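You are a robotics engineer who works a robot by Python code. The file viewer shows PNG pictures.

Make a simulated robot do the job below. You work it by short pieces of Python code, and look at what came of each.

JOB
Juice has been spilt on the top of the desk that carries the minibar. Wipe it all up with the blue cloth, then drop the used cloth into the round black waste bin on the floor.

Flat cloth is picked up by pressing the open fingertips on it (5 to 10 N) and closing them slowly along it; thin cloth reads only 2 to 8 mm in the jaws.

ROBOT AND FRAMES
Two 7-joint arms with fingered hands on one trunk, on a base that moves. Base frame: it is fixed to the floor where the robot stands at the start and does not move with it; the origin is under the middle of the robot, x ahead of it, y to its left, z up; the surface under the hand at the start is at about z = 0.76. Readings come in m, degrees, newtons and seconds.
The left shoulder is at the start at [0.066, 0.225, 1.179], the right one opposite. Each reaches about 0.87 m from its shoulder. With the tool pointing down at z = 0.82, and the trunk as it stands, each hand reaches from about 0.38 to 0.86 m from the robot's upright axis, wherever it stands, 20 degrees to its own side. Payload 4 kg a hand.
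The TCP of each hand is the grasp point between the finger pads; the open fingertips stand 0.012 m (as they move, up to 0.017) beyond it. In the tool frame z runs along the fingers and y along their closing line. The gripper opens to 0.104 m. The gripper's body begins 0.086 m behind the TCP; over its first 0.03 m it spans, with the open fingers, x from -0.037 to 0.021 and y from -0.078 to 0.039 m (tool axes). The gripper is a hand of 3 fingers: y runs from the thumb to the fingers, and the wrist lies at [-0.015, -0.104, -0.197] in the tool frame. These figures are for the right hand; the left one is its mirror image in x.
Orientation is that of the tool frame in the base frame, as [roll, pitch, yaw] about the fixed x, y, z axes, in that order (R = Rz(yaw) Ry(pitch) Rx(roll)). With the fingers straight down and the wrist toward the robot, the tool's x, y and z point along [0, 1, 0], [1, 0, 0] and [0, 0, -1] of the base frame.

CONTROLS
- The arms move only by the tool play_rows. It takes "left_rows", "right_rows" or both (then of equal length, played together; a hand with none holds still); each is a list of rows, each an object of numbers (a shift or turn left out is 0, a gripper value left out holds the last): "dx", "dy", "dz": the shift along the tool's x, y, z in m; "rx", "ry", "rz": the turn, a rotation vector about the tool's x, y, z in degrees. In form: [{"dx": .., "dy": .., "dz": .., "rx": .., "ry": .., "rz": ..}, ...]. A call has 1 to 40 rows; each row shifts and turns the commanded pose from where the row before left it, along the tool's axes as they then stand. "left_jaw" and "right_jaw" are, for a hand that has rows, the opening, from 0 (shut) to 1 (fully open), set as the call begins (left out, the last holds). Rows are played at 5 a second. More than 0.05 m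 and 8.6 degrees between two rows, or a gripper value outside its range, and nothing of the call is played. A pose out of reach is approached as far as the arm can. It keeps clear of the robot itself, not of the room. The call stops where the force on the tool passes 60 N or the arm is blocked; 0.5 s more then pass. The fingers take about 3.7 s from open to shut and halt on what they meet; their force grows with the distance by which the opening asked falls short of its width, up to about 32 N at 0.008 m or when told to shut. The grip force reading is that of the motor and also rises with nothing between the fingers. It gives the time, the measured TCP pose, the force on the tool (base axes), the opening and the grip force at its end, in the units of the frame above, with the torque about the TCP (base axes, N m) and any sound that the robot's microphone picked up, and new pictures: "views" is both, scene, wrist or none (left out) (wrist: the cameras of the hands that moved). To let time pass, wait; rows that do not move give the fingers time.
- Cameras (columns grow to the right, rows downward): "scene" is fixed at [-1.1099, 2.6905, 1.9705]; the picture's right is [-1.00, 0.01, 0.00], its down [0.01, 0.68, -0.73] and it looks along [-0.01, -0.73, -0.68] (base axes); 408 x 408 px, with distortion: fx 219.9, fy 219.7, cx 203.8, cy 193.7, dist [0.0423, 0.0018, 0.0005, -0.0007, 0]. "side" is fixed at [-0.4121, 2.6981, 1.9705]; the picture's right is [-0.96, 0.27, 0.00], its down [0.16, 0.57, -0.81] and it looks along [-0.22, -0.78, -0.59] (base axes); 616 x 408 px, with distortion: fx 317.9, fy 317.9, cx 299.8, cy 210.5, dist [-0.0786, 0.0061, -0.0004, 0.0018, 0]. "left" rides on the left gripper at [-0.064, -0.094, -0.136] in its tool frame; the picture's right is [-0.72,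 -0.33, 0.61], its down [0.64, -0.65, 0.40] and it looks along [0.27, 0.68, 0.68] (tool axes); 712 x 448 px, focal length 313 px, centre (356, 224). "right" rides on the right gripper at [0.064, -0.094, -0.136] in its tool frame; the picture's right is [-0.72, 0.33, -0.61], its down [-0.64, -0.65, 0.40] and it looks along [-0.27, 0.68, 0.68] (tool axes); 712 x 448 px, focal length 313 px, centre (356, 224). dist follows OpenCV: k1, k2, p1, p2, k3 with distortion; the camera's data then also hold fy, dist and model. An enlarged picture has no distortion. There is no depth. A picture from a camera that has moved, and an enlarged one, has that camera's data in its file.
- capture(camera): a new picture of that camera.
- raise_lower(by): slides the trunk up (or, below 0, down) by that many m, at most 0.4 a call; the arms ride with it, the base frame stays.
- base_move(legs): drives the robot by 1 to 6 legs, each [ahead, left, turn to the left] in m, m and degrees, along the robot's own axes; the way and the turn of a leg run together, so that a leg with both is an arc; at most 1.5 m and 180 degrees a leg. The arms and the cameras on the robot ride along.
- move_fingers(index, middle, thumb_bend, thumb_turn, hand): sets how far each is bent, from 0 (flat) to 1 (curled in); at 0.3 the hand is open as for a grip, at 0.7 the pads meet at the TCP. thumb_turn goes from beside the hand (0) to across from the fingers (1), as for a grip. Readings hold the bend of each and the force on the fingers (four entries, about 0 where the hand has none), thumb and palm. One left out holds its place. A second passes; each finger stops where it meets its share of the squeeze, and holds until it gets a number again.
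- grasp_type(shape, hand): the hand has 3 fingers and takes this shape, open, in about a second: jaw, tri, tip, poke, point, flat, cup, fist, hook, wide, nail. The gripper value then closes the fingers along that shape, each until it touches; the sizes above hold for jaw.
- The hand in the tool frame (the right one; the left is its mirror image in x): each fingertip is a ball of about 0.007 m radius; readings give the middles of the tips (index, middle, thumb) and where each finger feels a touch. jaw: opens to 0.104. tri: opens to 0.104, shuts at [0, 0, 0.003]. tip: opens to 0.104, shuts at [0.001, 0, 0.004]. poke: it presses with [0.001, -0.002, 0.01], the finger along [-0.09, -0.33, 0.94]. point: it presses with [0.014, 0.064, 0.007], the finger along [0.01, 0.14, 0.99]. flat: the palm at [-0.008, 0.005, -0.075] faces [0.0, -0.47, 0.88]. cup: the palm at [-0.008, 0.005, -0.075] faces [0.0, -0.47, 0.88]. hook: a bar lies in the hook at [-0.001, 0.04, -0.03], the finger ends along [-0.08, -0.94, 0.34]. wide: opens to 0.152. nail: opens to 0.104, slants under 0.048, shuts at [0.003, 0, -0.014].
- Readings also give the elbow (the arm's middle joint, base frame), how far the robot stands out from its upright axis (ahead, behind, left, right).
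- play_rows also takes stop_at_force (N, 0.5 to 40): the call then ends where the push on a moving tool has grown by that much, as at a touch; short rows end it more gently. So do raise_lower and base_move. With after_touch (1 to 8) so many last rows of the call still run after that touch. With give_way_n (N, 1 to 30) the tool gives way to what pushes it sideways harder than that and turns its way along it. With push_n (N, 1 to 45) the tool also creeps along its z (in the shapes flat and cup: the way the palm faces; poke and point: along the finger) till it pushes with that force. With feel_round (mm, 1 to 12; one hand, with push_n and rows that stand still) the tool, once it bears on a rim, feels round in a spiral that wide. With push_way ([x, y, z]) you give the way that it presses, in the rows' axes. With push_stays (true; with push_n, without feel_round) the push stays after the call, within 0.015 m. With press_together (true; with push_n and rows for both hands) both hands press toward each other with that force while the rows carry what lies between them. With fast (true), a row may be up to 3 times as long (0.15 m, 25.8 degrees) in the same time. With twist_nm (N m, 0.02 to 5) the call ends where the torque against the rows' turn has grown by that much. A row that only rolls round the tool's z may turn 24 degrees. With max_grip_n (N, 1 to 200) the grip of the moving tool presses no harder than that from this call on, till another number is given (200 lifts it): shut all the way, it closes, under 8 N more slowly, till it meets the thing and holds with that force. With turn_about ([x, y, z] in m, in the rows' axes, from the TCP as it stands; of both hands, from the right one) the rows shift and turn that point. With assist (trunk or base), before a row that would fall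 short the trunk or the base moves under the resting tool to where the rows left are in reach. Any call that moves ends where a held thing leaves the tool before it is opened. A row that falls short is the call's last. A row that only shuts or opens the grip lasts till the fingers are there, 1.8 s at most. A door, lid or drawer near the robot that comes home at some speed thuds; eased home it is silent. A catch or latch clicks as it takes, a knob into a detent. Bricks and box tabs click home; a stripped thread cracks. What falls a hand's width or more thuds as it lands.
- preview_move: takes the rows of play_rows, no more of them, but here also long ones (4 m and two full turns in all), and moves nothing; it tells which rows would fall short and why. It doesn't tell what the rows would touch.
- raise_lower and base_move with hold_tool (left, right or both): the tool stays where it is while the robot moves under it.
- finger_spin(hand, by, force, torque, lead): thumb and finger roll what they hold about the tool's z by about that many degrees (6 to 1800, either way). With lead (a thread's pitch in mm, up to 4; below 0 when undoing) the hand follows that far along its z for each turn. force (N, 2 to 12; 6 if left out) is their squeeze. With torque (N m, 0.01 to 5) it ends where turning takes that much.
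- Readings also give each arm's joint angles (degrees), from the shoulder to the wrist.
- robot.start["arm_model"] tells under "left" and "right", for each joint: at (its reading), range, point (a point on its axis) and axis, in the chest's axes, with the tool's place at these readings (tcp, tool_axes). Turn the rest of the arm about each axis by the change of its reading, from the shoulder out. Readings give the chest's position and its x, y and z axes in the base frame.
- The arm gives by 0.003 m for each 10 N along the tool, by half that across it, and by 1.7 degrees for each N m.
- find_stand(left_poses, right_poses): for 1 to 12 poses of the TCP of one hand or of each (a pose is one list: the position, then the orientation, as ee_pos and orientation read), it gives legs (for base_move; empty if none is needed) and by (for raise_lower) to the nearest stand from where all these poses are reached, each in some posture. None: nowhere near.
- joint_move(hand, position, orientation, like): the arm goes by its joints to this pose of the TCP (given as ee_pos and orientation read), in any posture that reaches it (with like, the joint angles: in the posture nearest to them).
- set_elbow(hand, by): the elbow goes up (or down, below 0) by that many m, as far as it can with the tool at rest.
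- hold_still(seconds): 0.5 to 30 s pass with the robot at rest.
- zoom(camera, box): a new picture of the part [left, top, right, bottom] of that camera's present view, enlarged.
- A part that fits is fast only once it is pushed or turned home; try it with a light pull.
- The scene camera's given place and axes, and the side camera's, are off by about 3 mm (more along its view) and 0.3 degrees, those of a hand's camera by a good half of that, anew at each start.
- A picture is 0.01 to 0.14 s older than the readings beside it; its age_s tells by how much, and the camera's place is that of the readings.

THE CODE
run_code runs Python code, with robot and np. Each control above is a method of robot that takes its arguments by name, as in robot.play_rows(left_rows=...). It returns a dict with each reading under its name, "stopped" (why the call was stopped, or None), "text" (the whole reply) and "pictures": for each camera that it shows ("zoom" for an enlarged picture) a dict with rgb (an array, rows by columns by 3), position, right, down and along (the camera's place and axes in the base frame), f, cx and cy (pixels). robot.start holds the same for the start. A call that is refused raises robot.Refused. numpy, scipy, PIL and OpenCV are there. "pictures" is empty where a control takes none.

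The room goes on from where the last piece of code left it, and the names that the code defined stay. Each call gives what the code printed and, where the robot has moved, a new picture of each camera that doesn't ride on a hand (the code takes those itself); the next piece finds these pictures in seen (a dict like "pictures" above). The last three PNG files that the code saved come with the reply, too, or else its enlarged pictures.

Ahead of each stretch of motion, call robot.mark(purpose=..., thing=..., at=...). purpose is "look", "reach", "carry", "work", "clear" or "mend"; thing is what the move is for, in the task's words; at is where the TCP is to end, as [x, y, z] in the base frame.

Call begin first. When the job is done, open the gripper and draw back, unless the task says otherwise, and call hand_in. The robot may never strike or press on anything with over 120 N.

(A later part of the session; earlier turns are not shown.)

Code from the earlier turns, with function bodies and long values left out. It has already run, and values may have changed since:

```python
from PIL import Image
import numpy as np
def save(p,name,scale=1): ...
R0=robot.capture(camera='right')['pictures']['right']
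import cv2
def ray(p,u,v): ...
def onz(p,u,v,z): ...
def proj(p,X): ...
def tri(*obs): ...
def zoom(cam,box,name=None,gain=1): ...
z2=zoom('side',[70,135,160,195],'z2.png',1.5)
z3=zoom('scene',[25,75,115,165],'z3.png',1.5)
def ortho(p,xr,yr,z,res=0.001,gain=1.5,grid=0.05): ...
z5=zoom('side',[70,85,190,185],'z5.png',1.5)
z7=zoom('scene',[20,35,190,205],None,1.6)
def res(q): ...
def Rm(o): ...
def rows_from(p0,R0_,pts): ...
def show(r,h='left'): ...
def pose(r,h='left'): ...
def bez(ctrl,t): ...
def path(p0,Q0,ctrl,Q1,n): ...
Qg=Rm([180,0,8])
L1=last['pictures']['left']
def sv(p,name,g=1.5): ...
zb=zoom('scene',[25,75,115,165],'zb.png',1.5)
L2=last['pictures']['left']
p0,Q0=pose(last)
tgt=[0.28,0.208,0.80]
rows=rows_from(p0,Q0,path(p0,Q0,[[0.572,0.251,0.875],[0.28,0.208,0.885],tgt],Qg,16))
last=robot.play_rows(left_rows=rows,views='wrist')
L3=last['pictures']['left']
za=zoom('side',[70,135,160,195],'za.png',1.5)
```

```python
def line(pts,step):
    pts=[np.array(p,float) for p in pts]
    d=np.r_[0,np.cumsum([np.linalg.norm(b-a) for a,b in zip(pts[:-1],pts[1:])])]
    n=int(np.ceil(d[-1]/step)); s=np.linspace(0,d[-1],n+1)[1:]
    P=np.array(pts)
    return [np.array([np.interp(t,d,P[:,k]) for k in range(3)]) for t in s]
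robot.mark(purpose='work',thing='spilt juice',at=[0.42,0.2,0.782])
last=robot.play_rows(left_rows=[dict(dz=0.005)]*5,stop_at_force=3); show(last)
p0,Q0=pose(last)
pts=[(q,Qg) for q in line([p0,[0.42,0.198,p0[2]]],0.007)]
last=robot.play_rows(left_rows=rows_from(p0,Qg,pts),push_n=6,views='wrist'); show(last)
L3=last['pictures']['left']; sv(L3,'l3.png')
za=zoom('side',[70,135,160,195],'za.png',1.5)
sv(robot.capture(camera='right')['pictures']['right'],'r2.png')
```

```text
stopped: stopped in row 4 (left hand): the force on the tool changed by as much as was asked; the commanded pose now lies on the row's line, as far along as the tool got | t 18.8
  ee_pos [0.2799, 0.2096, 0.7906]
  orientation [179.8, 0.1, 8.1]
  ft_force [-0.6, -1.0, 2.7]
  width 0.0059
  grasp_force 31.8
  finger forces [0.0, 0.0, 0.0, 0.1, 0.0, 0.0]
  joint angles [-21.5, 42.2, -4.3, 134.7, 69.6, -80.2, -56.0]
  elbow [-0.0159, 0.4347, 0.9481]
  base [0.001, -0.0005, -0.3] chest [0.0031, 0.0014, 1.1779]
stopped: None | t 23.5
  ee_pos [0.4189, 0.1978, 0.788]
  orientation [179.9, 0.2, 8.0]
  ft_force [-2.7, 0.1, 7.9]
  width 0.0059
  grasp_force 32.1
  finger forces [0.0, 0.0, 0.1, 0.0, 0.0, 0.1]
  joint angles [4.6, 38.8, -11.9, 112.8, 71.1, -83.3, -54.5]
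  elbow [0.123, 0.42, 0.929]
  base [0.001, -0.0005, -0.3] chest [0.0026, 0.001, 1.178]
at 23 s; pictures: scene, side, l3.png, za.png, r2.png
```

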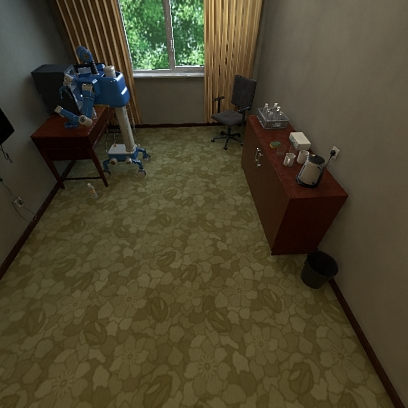

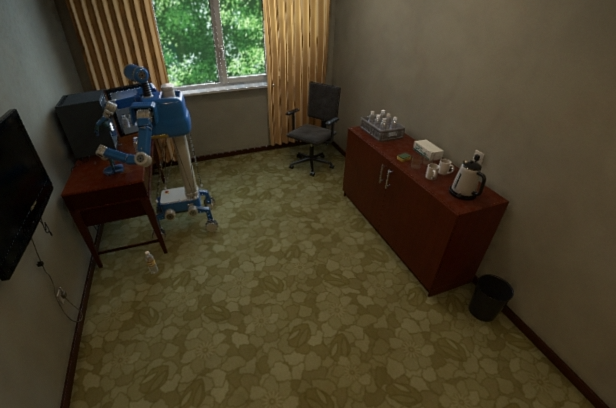

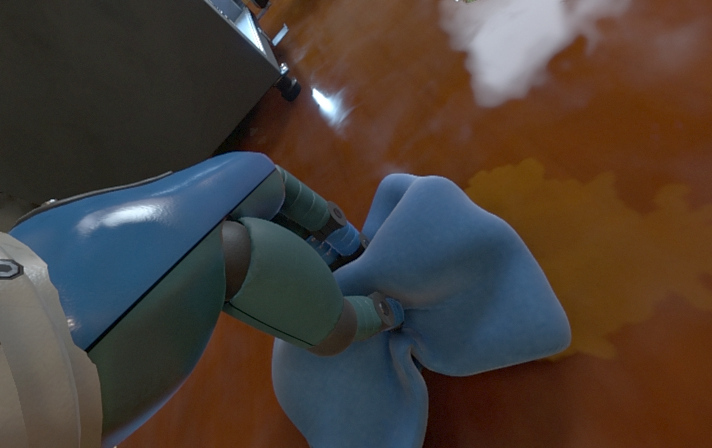

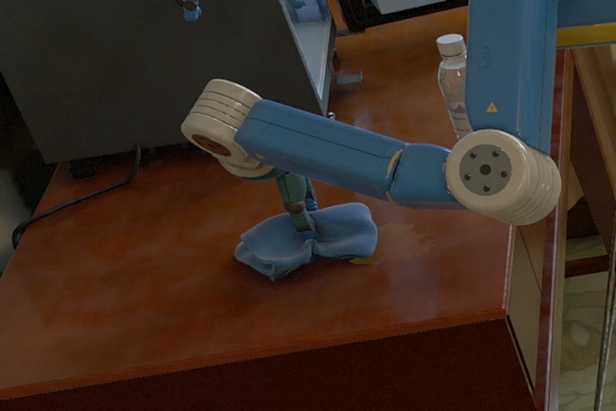

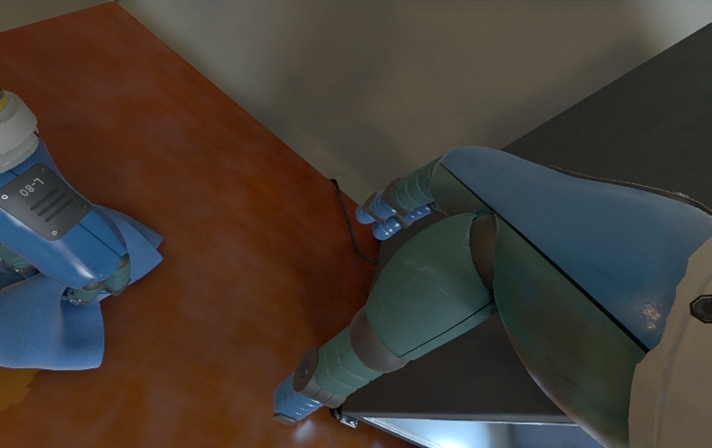

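```python
def maps(L,name='o.png',xr=(0.15,0.55),yr=(0.02,0.38)):
    za=zoom('side',[95,148,150,188]); zb=zoom('scene',[58,108,98,148]); R=robot.capture(camera='right')['pictures']['right']
    ims=[ortho(p,xr,yr,0.76,res=0.0008) for p in (L,za,zb,R)]
    enh=[]
    for p in (L,za,zb,R):
        o=cv2.GaussianBlur(ortho(p,xr,yr,0.76,res=0.0008,gain=1,grid=0).astype(float),(0,0),1.5)
        e=(o[...,1]-o[...,2])/(o[...,0]-o[...,2]+3).clip(3,None)
        e[(o[...,0]-o[...,2])<6]=0
        enh.append(cv2.applyColorMap((np.clip((e-0.05)/0.5,0,1)*255).astype(np.uint8),cv2.COLORMAP_VIRIDIS)[...,::-1])
    Image.fromarray(np.vstack([np.hstack(ims),np.hstack(enh)])).save(name)
maps(L3)
```

```text
at 23 s; pictures: o.png
```

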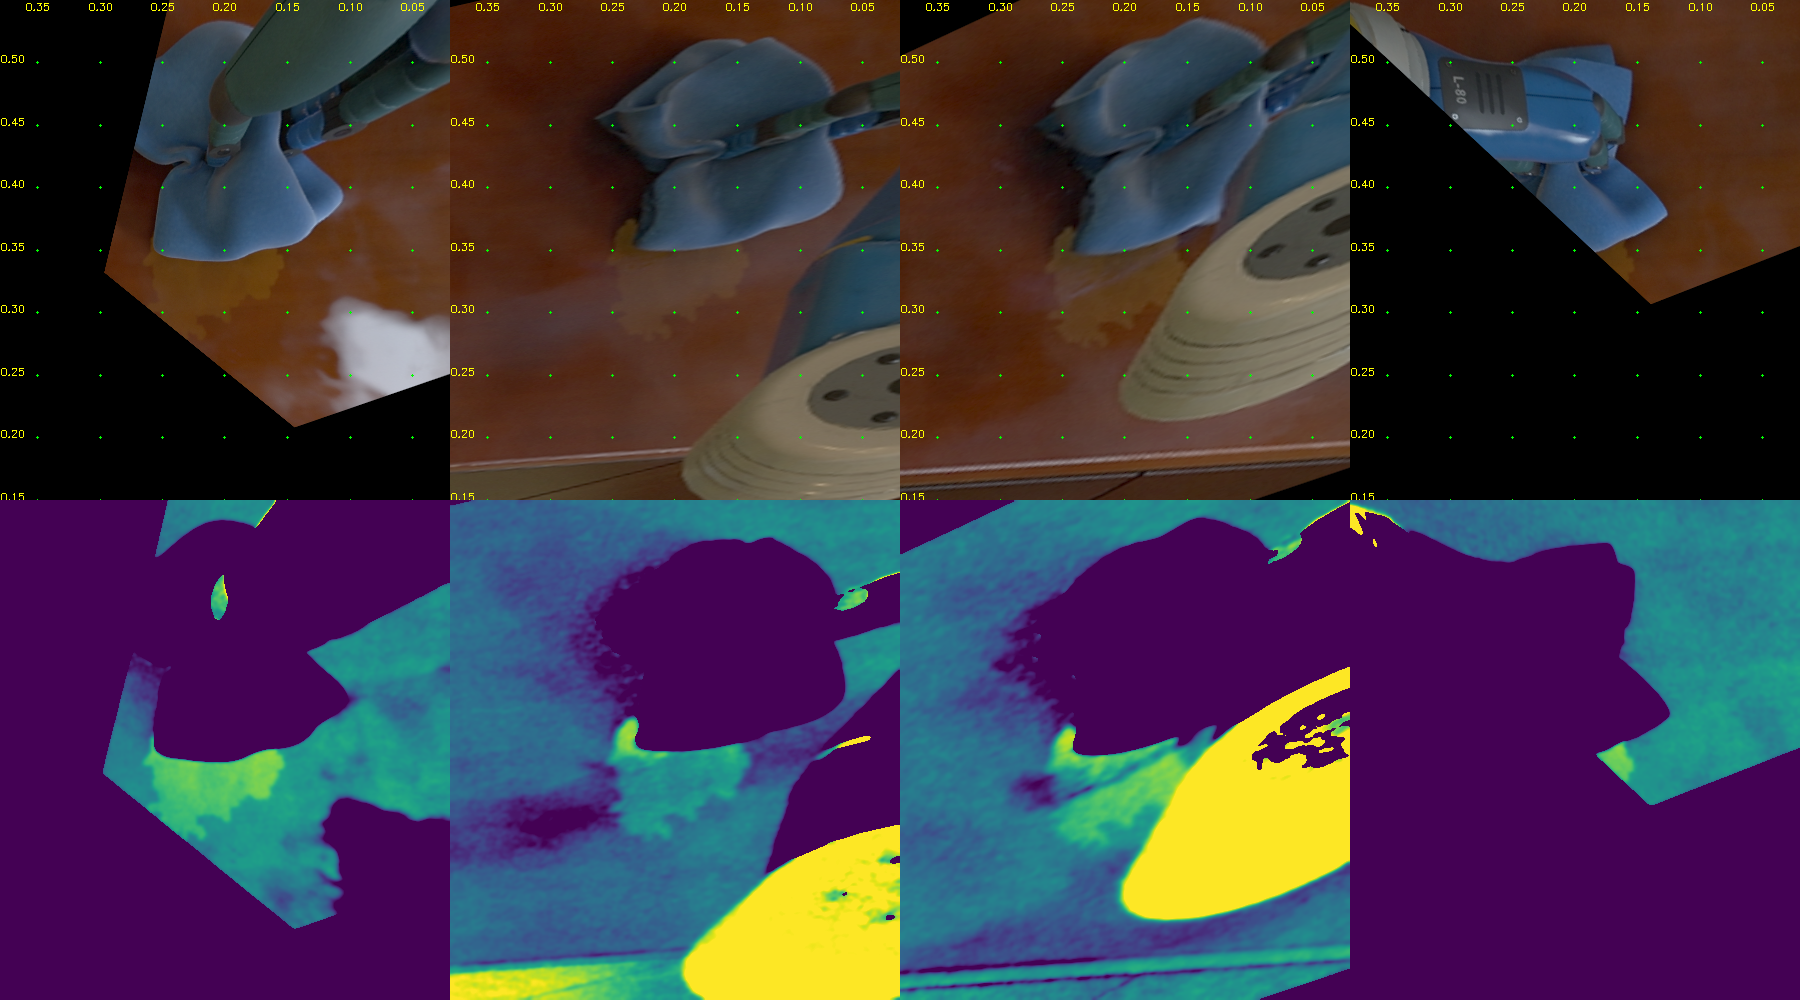

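```python
from scipy.interpolate import splprep, splev
def chaikin(P,n=3):
    P=[np.array(p,float) for p in P]
    for _ in range(n):
        Q=[P[0]]
        for a,b in zip(P[:-1],P[1:]): Q+= [0.75*a+0.25*b,0.25*a+0.75*b]
        P=Q+[P[-1]]
    return P
def wipe(xy,step=0.011,f=7,go=True):
    global last
    p0,Q0=pose(last)
    pts=[(q,Qg) for q in line(chaikin([p0]+[[x,y,p0[2]] for x,y in xy]),step)]
    rows=rows_from(p0,Qg,pts)
    t=robot.preview_move(left_rows=rows_from(p0,Qg,pts[::int(np.ceil(len(pts)/39))]))['text']; print(len(rows),t.split('\n')[0])
    if not go or not t.startswith('every'): return
    robot.mark(purpose='work',thing='spilt juice',at=[float(v) for v in pts[-1][0]])
    k=int(np.ceil(len(rows)/40)); m=int(np.ceil(len(rows)/k))
    for i in range(k):
        last=robot.play_rows(left_rows=rows[i*m:(i+1)*m],push_n=f,views='wrist' if i==k-1 else 'none')
        if last['stopped']: break
    show(last)
wipe([(0.42,0.172),(0.38,0.172),(0.30,0.172),(0.272,0.18),(0.272,0.238),(0.30,0.24),(0.42,0.24),(0.46,0.225)])
L4=last['pictures']['left']; sv(L4,'l4.png'); maps(L4)
```

```text
37 every row is in reach
stopped: None | t 31.4
  ee_pos [0.4603, 0.226, 0.7871]
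  orientation [180.0, 0.2, 8.1]
  ft_force [-3.4, 0.7, 6.4]
  width 0.0056
  grasp_force 31.9
  finger forces [0.1, 0.1, 0.1, 0.0, 0.0, 0.0]
  joint angles [11.1, 43.1, -14.2, 103.2, 76.9, -80.6, -58.8]
  elbow [0.1582, 0.4354, 0.951]
  base [0.001, -0.0005, -0.3] chest [0.0007, 0.0021, 1.1771]
at 32 s; pictures: scene, side, l4.png, o.png
```

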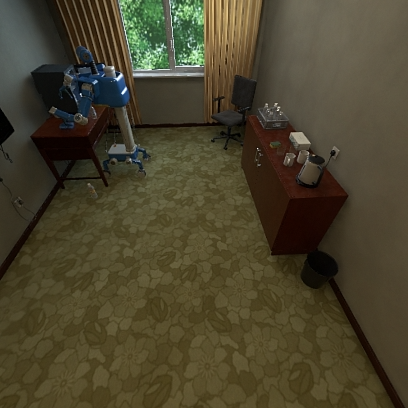

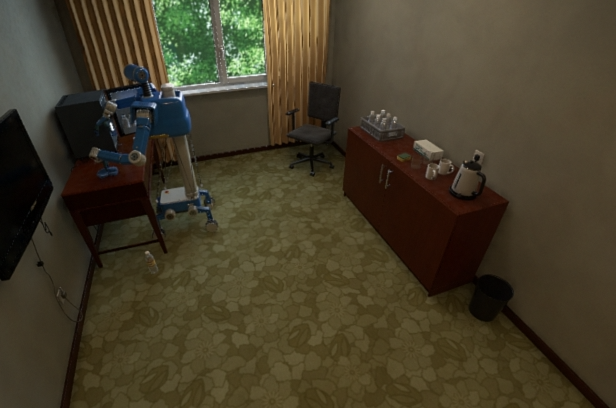

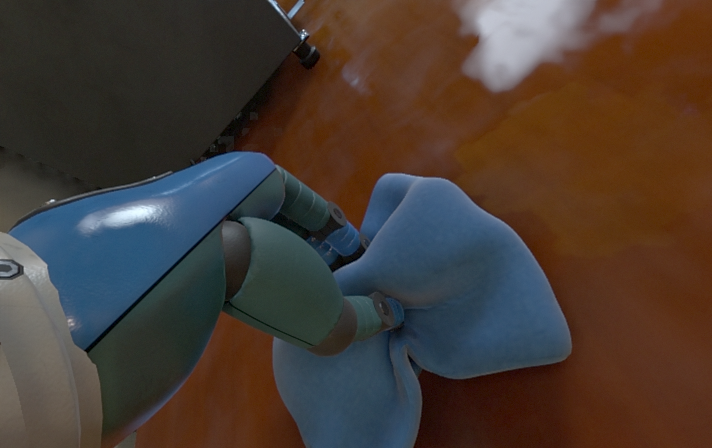

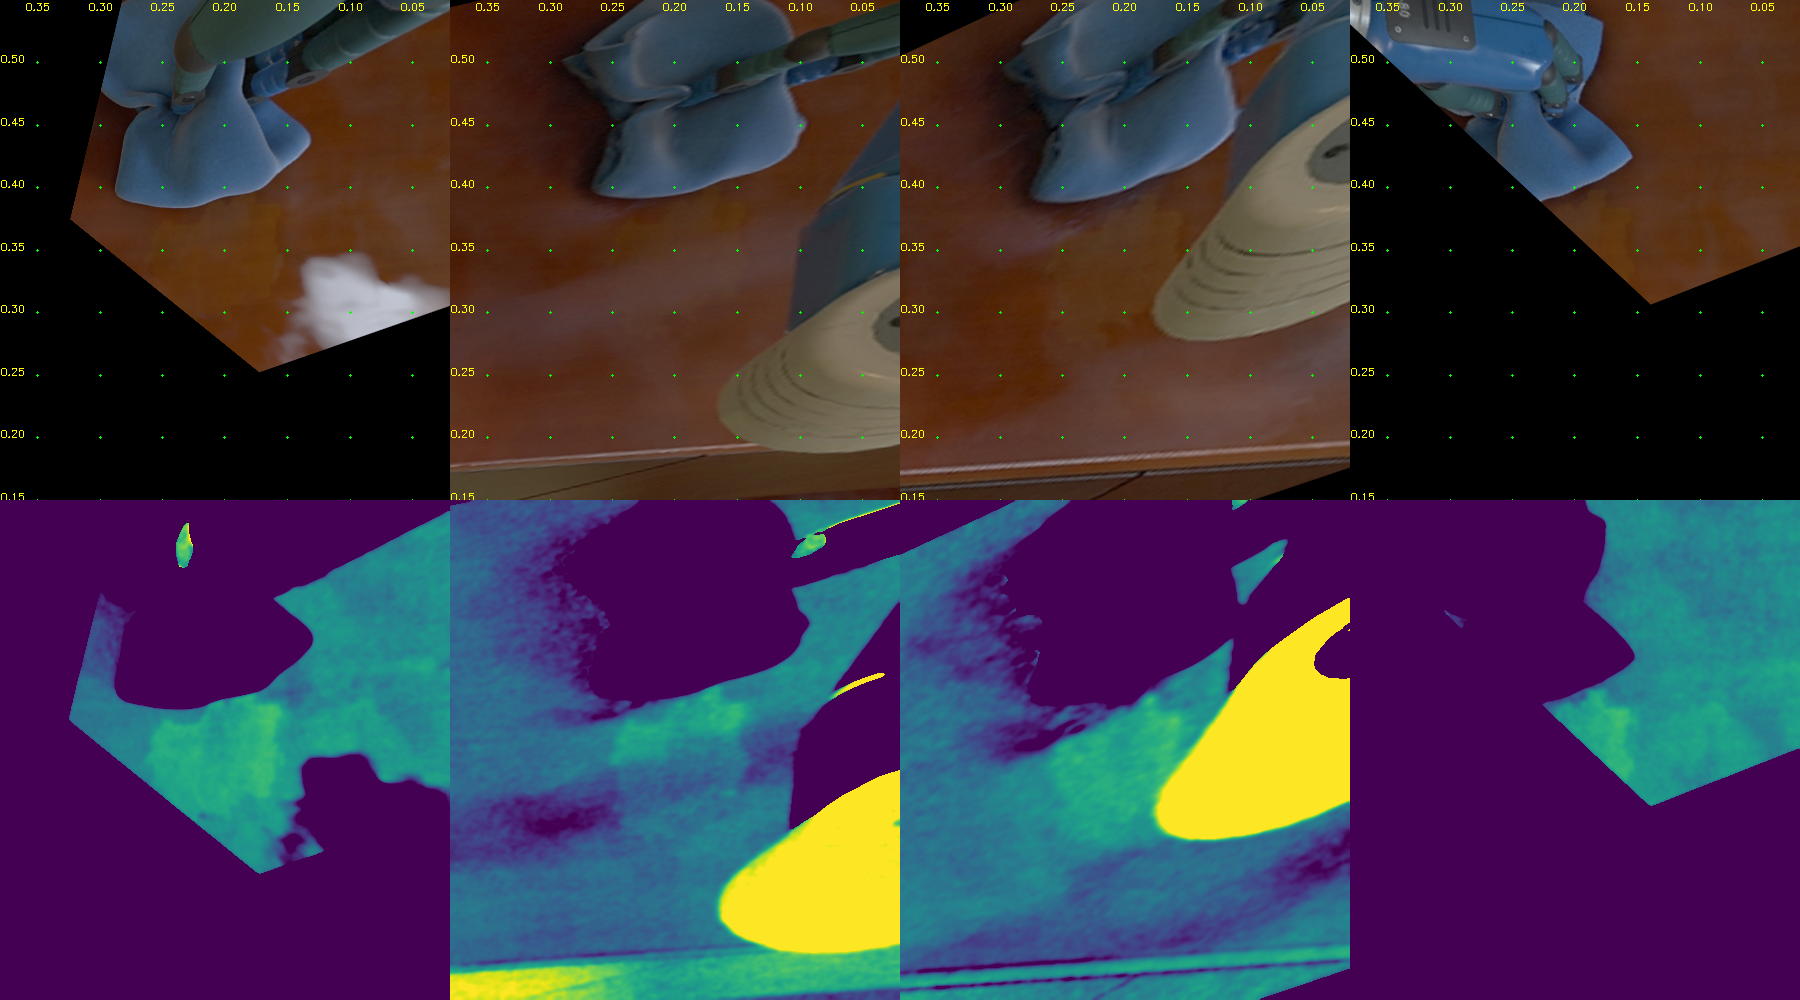

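```python
wipe([(0.43,0.16),(0.39,0.155),(0.30,0.155),(0.275,0.158),(0.275,0.183),(0.30,0.185),(0.39,0.185),(0.42,0.188),(0.42,0.24),(0.39,0.243),(0.30,0.243),(0.27,0.24),(0.27,0.212),(0.30,0.21),(0.42,0.205),(0.48,0.205)],step=0.011,f=9)
L5=last['pictures']['left']; sv(L5,'l5.png'); maps(L5)
```

```text
74 every row is in reach
stopped: None | t 47.3
  ee_pos [0.4798, 0.2047, 0.7854]
  orientation [179.9, 0.2, 8.0]
  ft_force [-3.5, -0.7, 8.7]
  width 0.0055
  grasp_force 32.2
  finger forces [0.0, 0.1, 0.1, 0.1, 0.0, 0.1]
  joint angles [16.5, 44.1, -20.6, 100.1, 78.2, -76.6, -56.7]
  elbow [0.1855, 0.4338, 0.9631]
  base [0.001, -0.0005, -0.3] chest [0.001, 0.001, 1.177]
at 47 s; pictures: scene, side, l5.png, o.png
```

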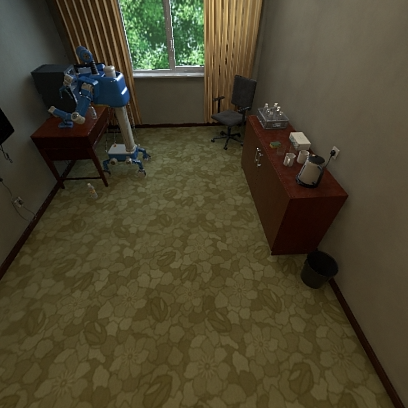

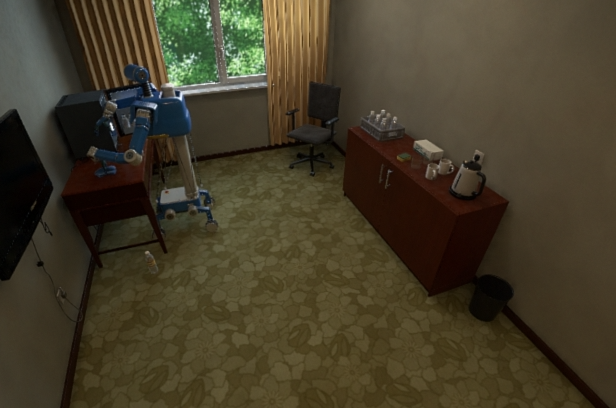

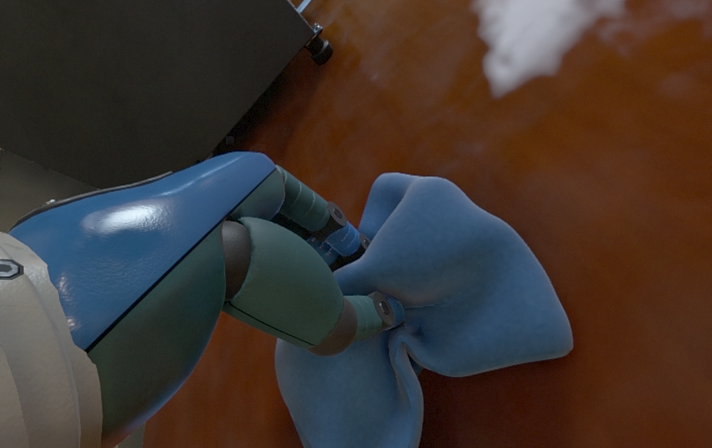

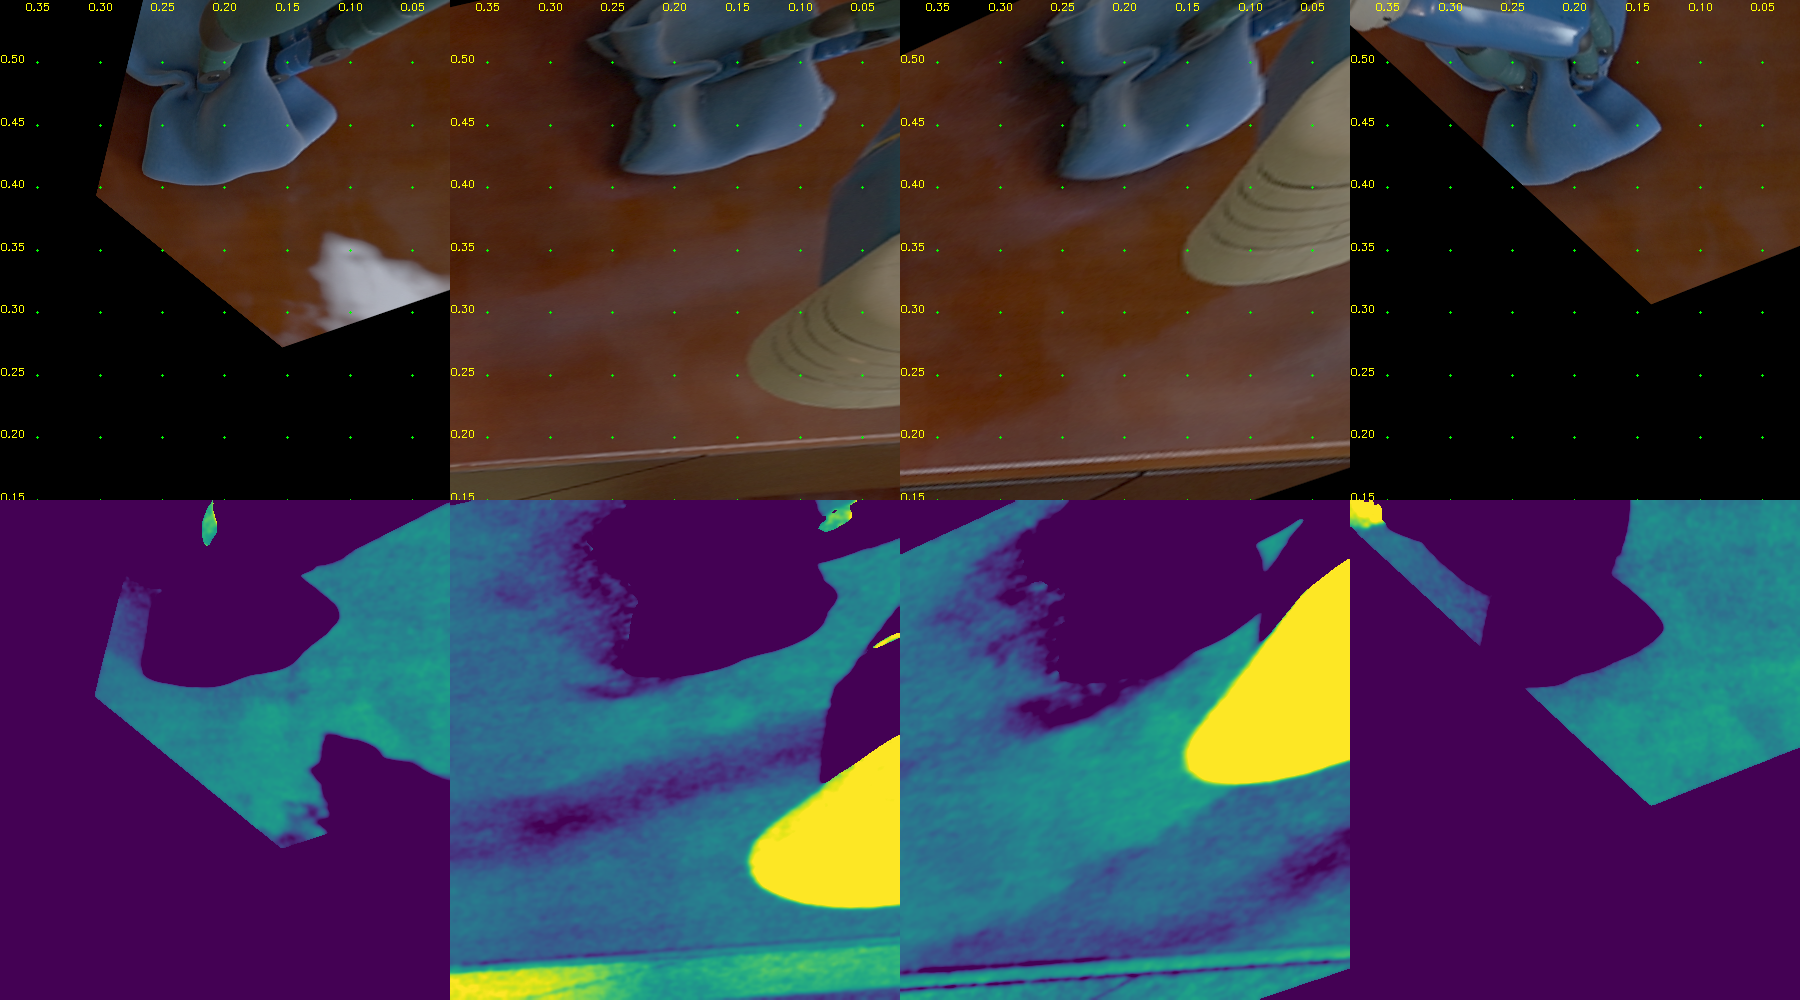

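```python
def avgzoom(cam,box,n=5):
    ps=[zoom(cam,box) for _ in range(n)]
    p=dict(ps[0]); p['rgb']=np.mean([np.asarray(q['rgb'],float) for q in ps],0); return p
def orthof(p,xr,yr,z=0.76,res=0.0005):
    xs=np.arange(xr[1],xr[0],-res); ys=np.arange(yr[1],yr[0],-res)
    X,Y=np.meshgrid(xs,ys,indexing='ij')
    uv=proj(p,np.stack([X.ravel(),Y.ravel(),np.full(X.size,z)],1)).astype(np.float32)
    return cv2.remap(np.asarray(p['rgb']).astype(np.float32),uv[:,0].reshape(X.shape),uv[:,1].reshape(X.shape),cv2.INTER_LINEAR)
def fine(ps,xr,yr,name):
    top=[];bot=[]
    for p in ps:
        o=cv2.GaussianBlur(orthof(p,xr,yr),(0,0),1.5)
        m=(o[...,0]-o[...,2])>10
        lin=(o/255)**2.2
        e=(lin[...,1]-lin[...,2])/(lin[...,0]-lin[...,2]).clip(1e-4,None)
        md=np.median(e[m]); print(md,np.percentile(e[m],[5,25,75,95]))
        e[~m]=0
        t=np.clip(o*2.8,0,255).astype(np.uint8).copy()
        b=cv2.applyColorMap((np.clip((e-md)/0.08+0.5,0,1)*255).astype(np.uint8),cv2.COLORMAP_VIRIDIS)[...,::-1].copy()
        for im in (t,b):
            for x in np.arange(0.25,xr[1],0.05):
                for y in np.arange(0.1,yr[1],0.05):
                    c=(int((yr[1]-y)/0.0005),int((xr[1]-x)/0.0005)); cv2.circle(im,c,1,(255,255,255),-1)
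                    if abs(y-0.3)<1e-6: cv2.putText(im,'%.2f,%.2f'%(x,y),c,0,0.35,(255,255,255),1)
        top.append(t);bot.append(b)
    Image.fromarray(np.vstack([np.hstack(top),np.hstack(bot)])).save(name)
A=avgzoom('left',[380,20,712,330]); B=avgzoom('right',[0,250,220,448]); C=avgzoom('scene',[58,108,98,148])
fine([L4,A,B,C],(0.24,0.46),(0.08,0.32),'f.png')
```

```text
0.13168558 [0.0375 0.1105 0.1491 0.1732]
0.121675156 [0.0926 0.1081 0.1336 0.1457]
0.13099498 [0.1049 0.1201 0.1398 0.15  ]
0.11809972 [0.0505 0.0912 0.1402 0.6737]
at 47 s; pictures: f.png
```

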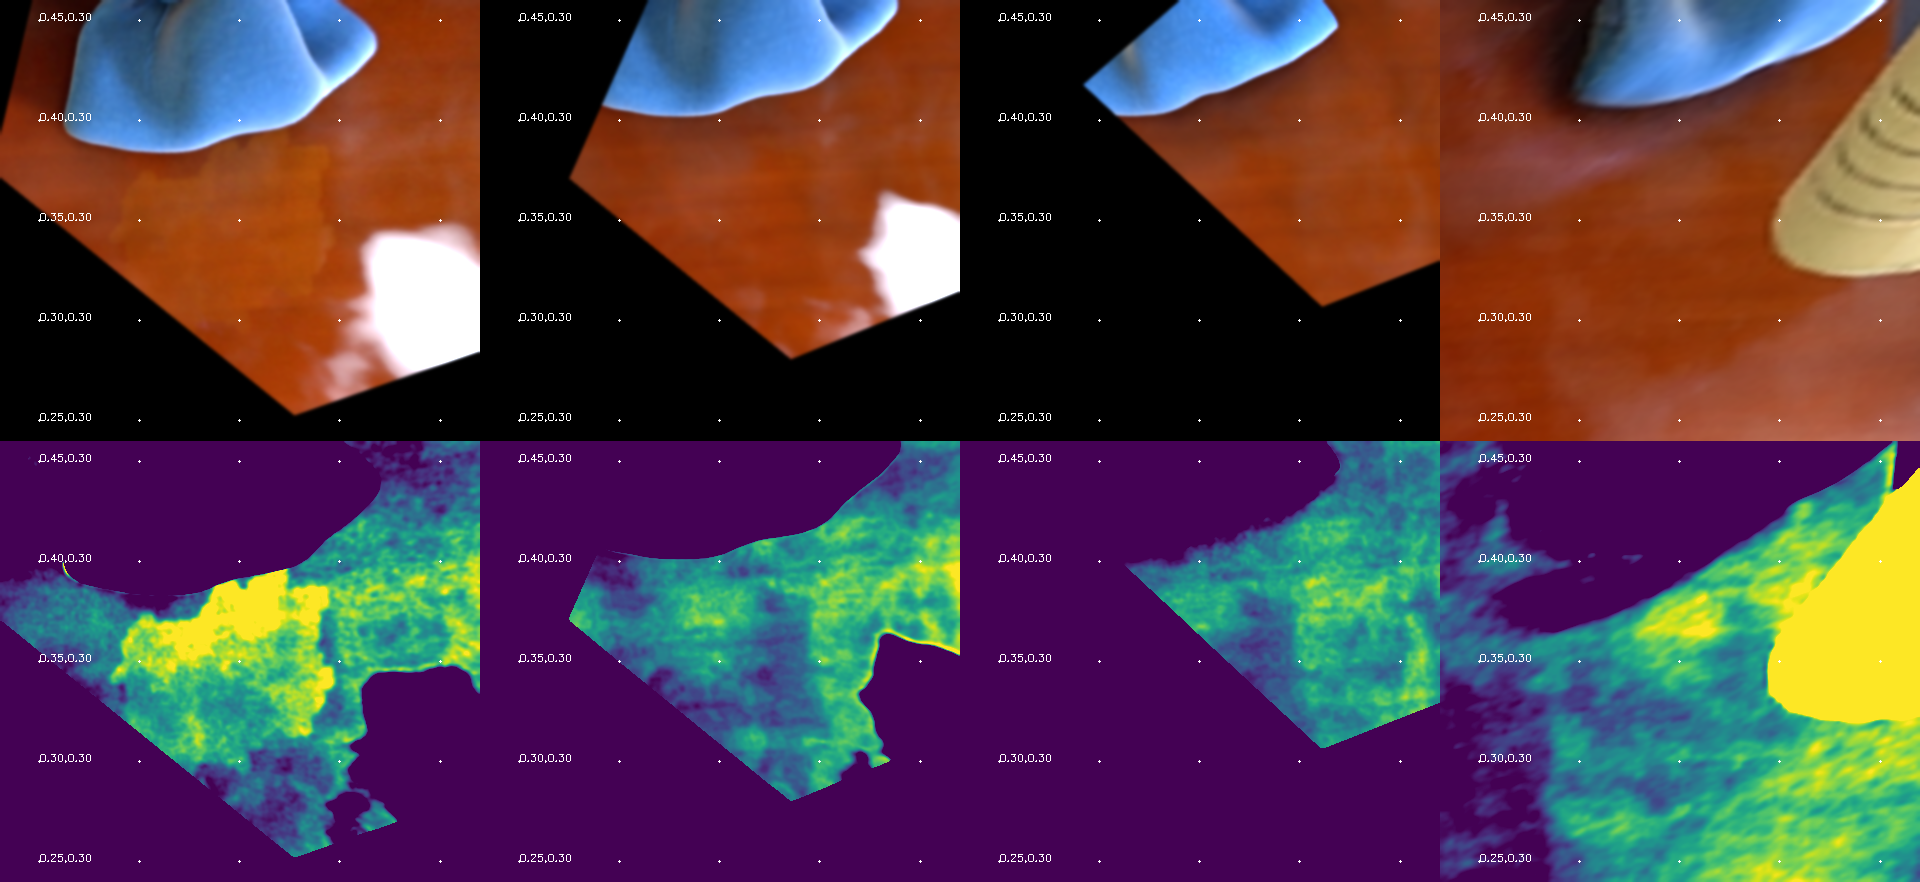

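```python
def stretch(p,xr,yr,ref=None,s=1.5):
    o=cv2.GaussianBlur(orthof(p,xr,yr,res=0.0004),(0,0),s)
    m=(o[...,0]-o[...,2])>20
    md=np.median(o[m],0)
    return np.clip(128+(o/md[0]-md/md[0])*700,0,255).astype(np.uint8)
xr,yr=(0.24,0.44),(0.08,0.30)
Rn=robot.capture(camera='right')['pictures']['right']
E=avgzoom('side',[100,152,148,184])
top=np.hstack([stretch(p,xr,yr) for p in (L4,R0,z3,z2)])
bot=np.hstack([stretch(p,xr,yr) for p in (A,B,C,E)])
Image.fromarray(np.vstack([top,bot])).save('f.png')
sv(A,'A.png',1.8)
```

```text
at 47 s; pictures: A.png
```

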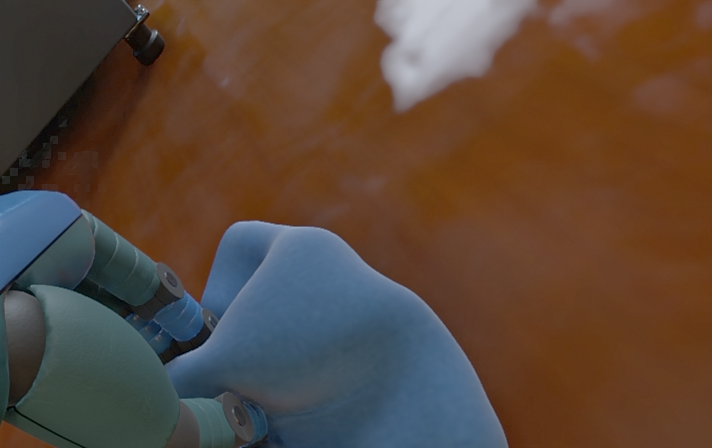

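View /workdir/runs/start0/f.png

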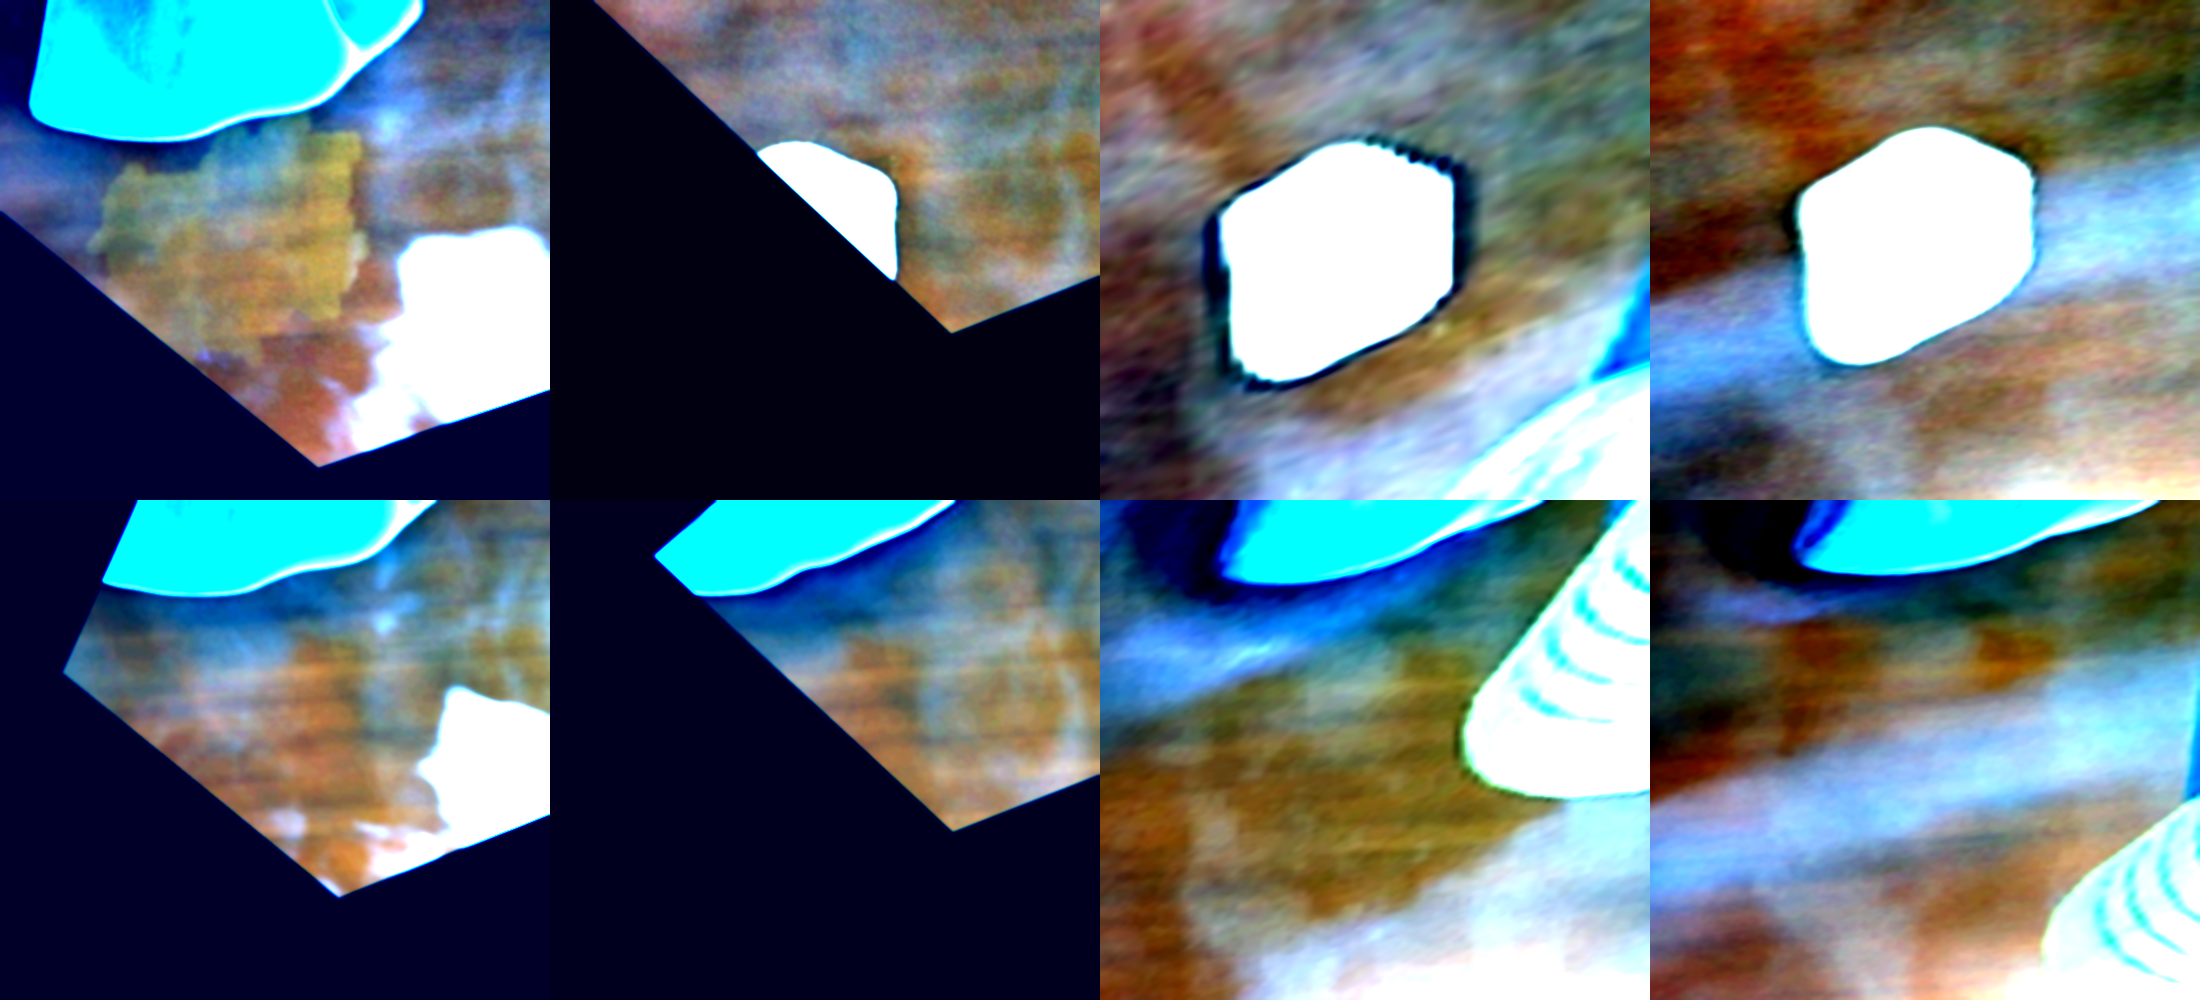

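```python
print('door bottom',onz(z5,280,220,.79),onz(z5,368,199,.79),'door top',onz(z5,205,25,1.26),onz(z5,402,7,1.26),onz(z7,398/2,136/2,1.26))
p0,Q0=pose(last)
tgt=[0.52,0.21,0.88]
robot.mark(purpose='carry',thing='blue cloth',at=tgt)
last=robot.play_rows(left_rows=rows_from(p0,Qg,path(p0,Qg,[p0+[0,0,0.06],tgt],Qg,6)),views='wrist'); show(last)
L6=last['pictures']['left']; sv(L6,'l6.png')
R6=avgzoom('right',[0,130,400,448]); E=avgzoom('side',[85,145,155,190]); C=avgzoom('scene',[48,100,100,152])
xr,yr=(0.22,0.58),(0.08,0.32)
Image.fromarray(np.hstack([stretch(p,xr,yr) for p in (L6,R6,C,E)])).resize((1800,675)).save('f.png')
za=zoom('side',[60,120,180,200],'za.png',1.5)
```

```text
door bottom [ 0.4757 -0.4647  0.79  ] [ 0.286  -0.5483  0.79  ] door top [ 0.4659 -0.4021  1.26  ] [ 0.0708 -0.4463  1.26  ] [ 0.1063 -0.4638  1.26  ]
stopped: None | t 48.9
  ee_pos [0.5226, 0.2104, 0.8764]
  orientation [179.9, 0.3, 8.0]
  ft_force [-0.4, -0.4, -0.5]
  width 0.0053
  grasp_force 32.2
  finger forces [0.0, 0.0, 0.0, 0.0, 0.0, 0.0]
  joint angles [27.2, 46.7, -17.5, 98.9, 83.9, -84.6, -50.9]
  elbow [0.2349, 0.4404, 0.9969]
  base [0.001, -0.0005, -0.3] chest [0.0029, 0.0017, 1.177]
at 50 s; pictures: scene, side, l6.png, f.png, za.png
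```

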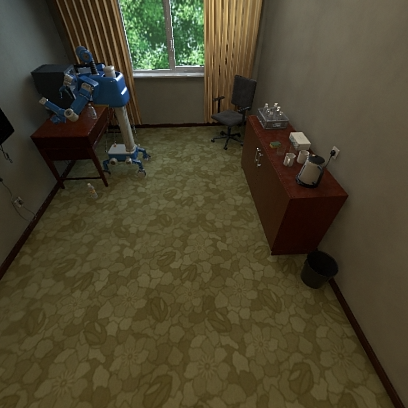

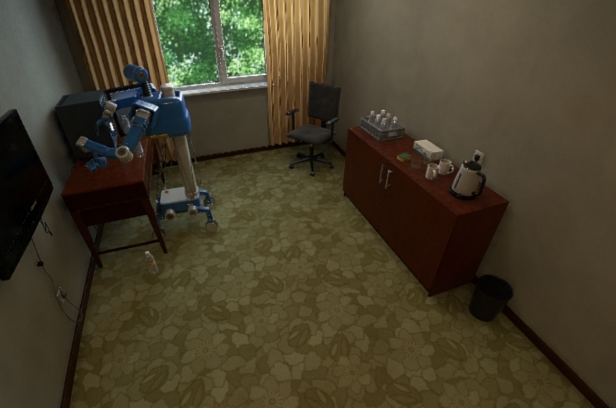

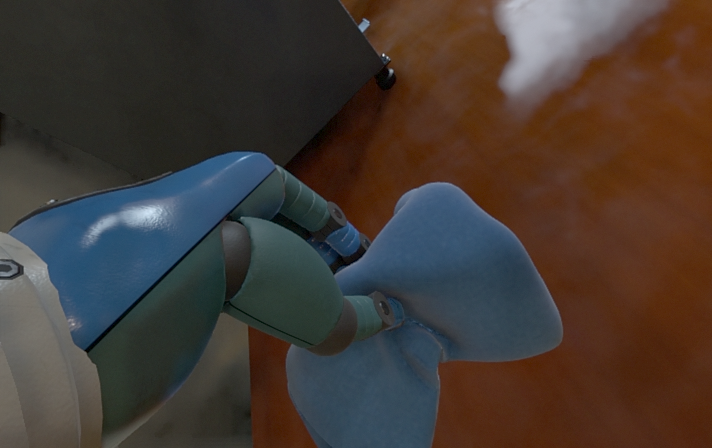

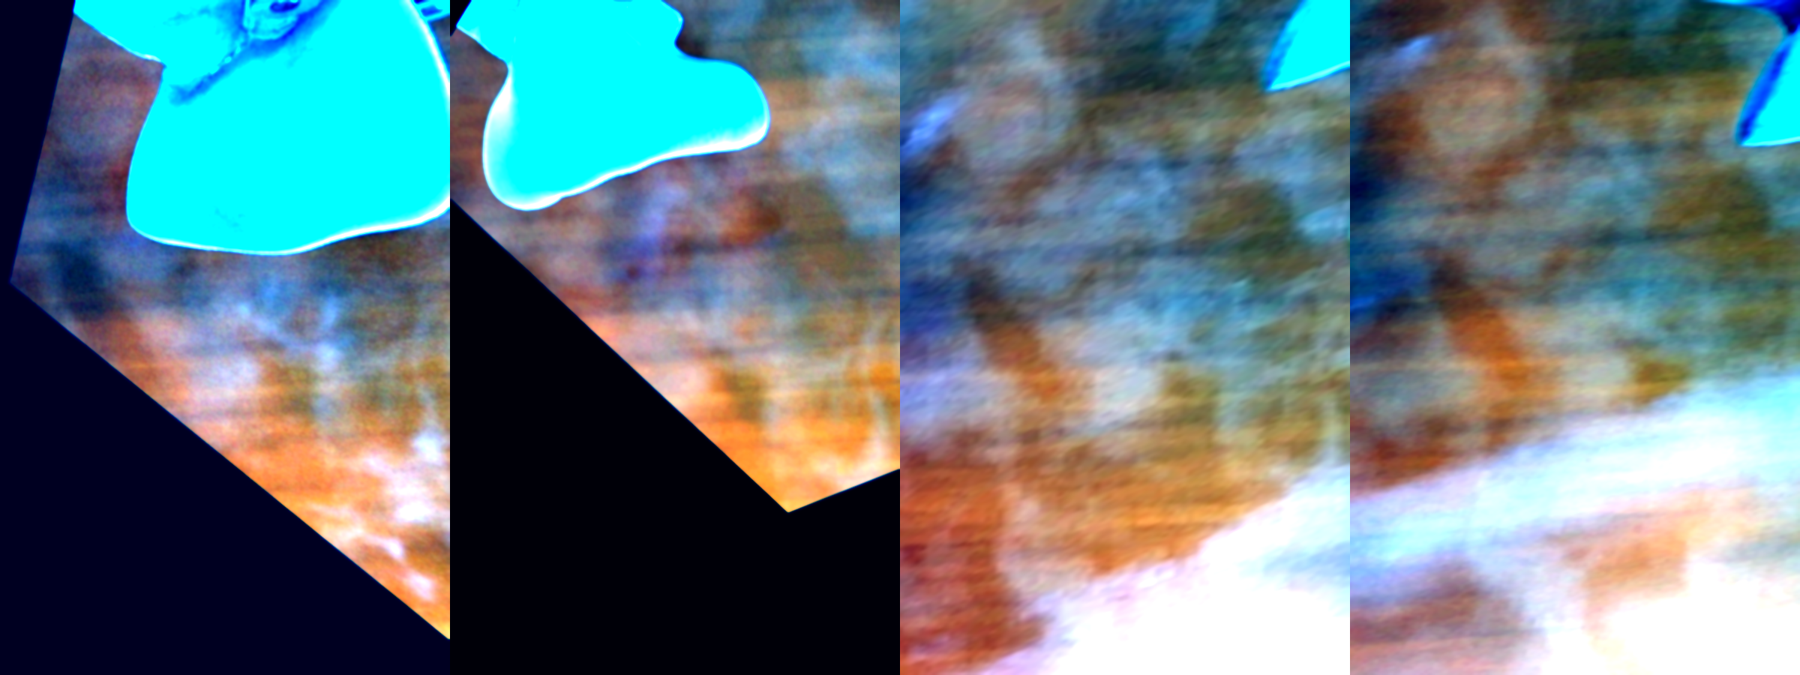

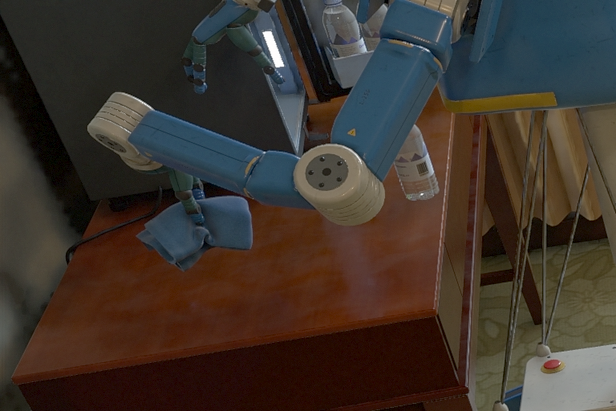

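```python
robot.mark(purpose='carry',thing='used blue cloth',at=[-0.08,0.27,0.88])
last=robot.base_move(legs=[[-0.6,0.06,0]]); show(last)
sv(robot.capture(camera='left')['pictures']['left'],'l7.png')
za=zoom('side',[55,85,205,200],'za.png',1.5)
zb=zoom('scene',[25,60,115,150],'zb.png',1.5)
```

```text
stopped: None | t 53.8
  ee_pos [-0.0809, 0.2685, 0.8761]
  orientation [179.9, 0.2, 7.4]
  ft_force [-0.2, -0.7, -1.8]
  width 0.0053
  grasp_force 32.2
  finger forces [0.0, 0.0, 0.1, 0.0, 0.1, 0.0]
  joint angles [27.1, 46.7, -17.5, 98.9, 83.8, -84.5, -50.9]
  elbow [-0.3639, 0.4977, 0.9961]
  base [-0.6051, 0.0663, -0.7] chest [-0.6018, 0.0649, 1.1772]
at 54 s; pictures: scene, side, l7.png, za.png, zb.png
```

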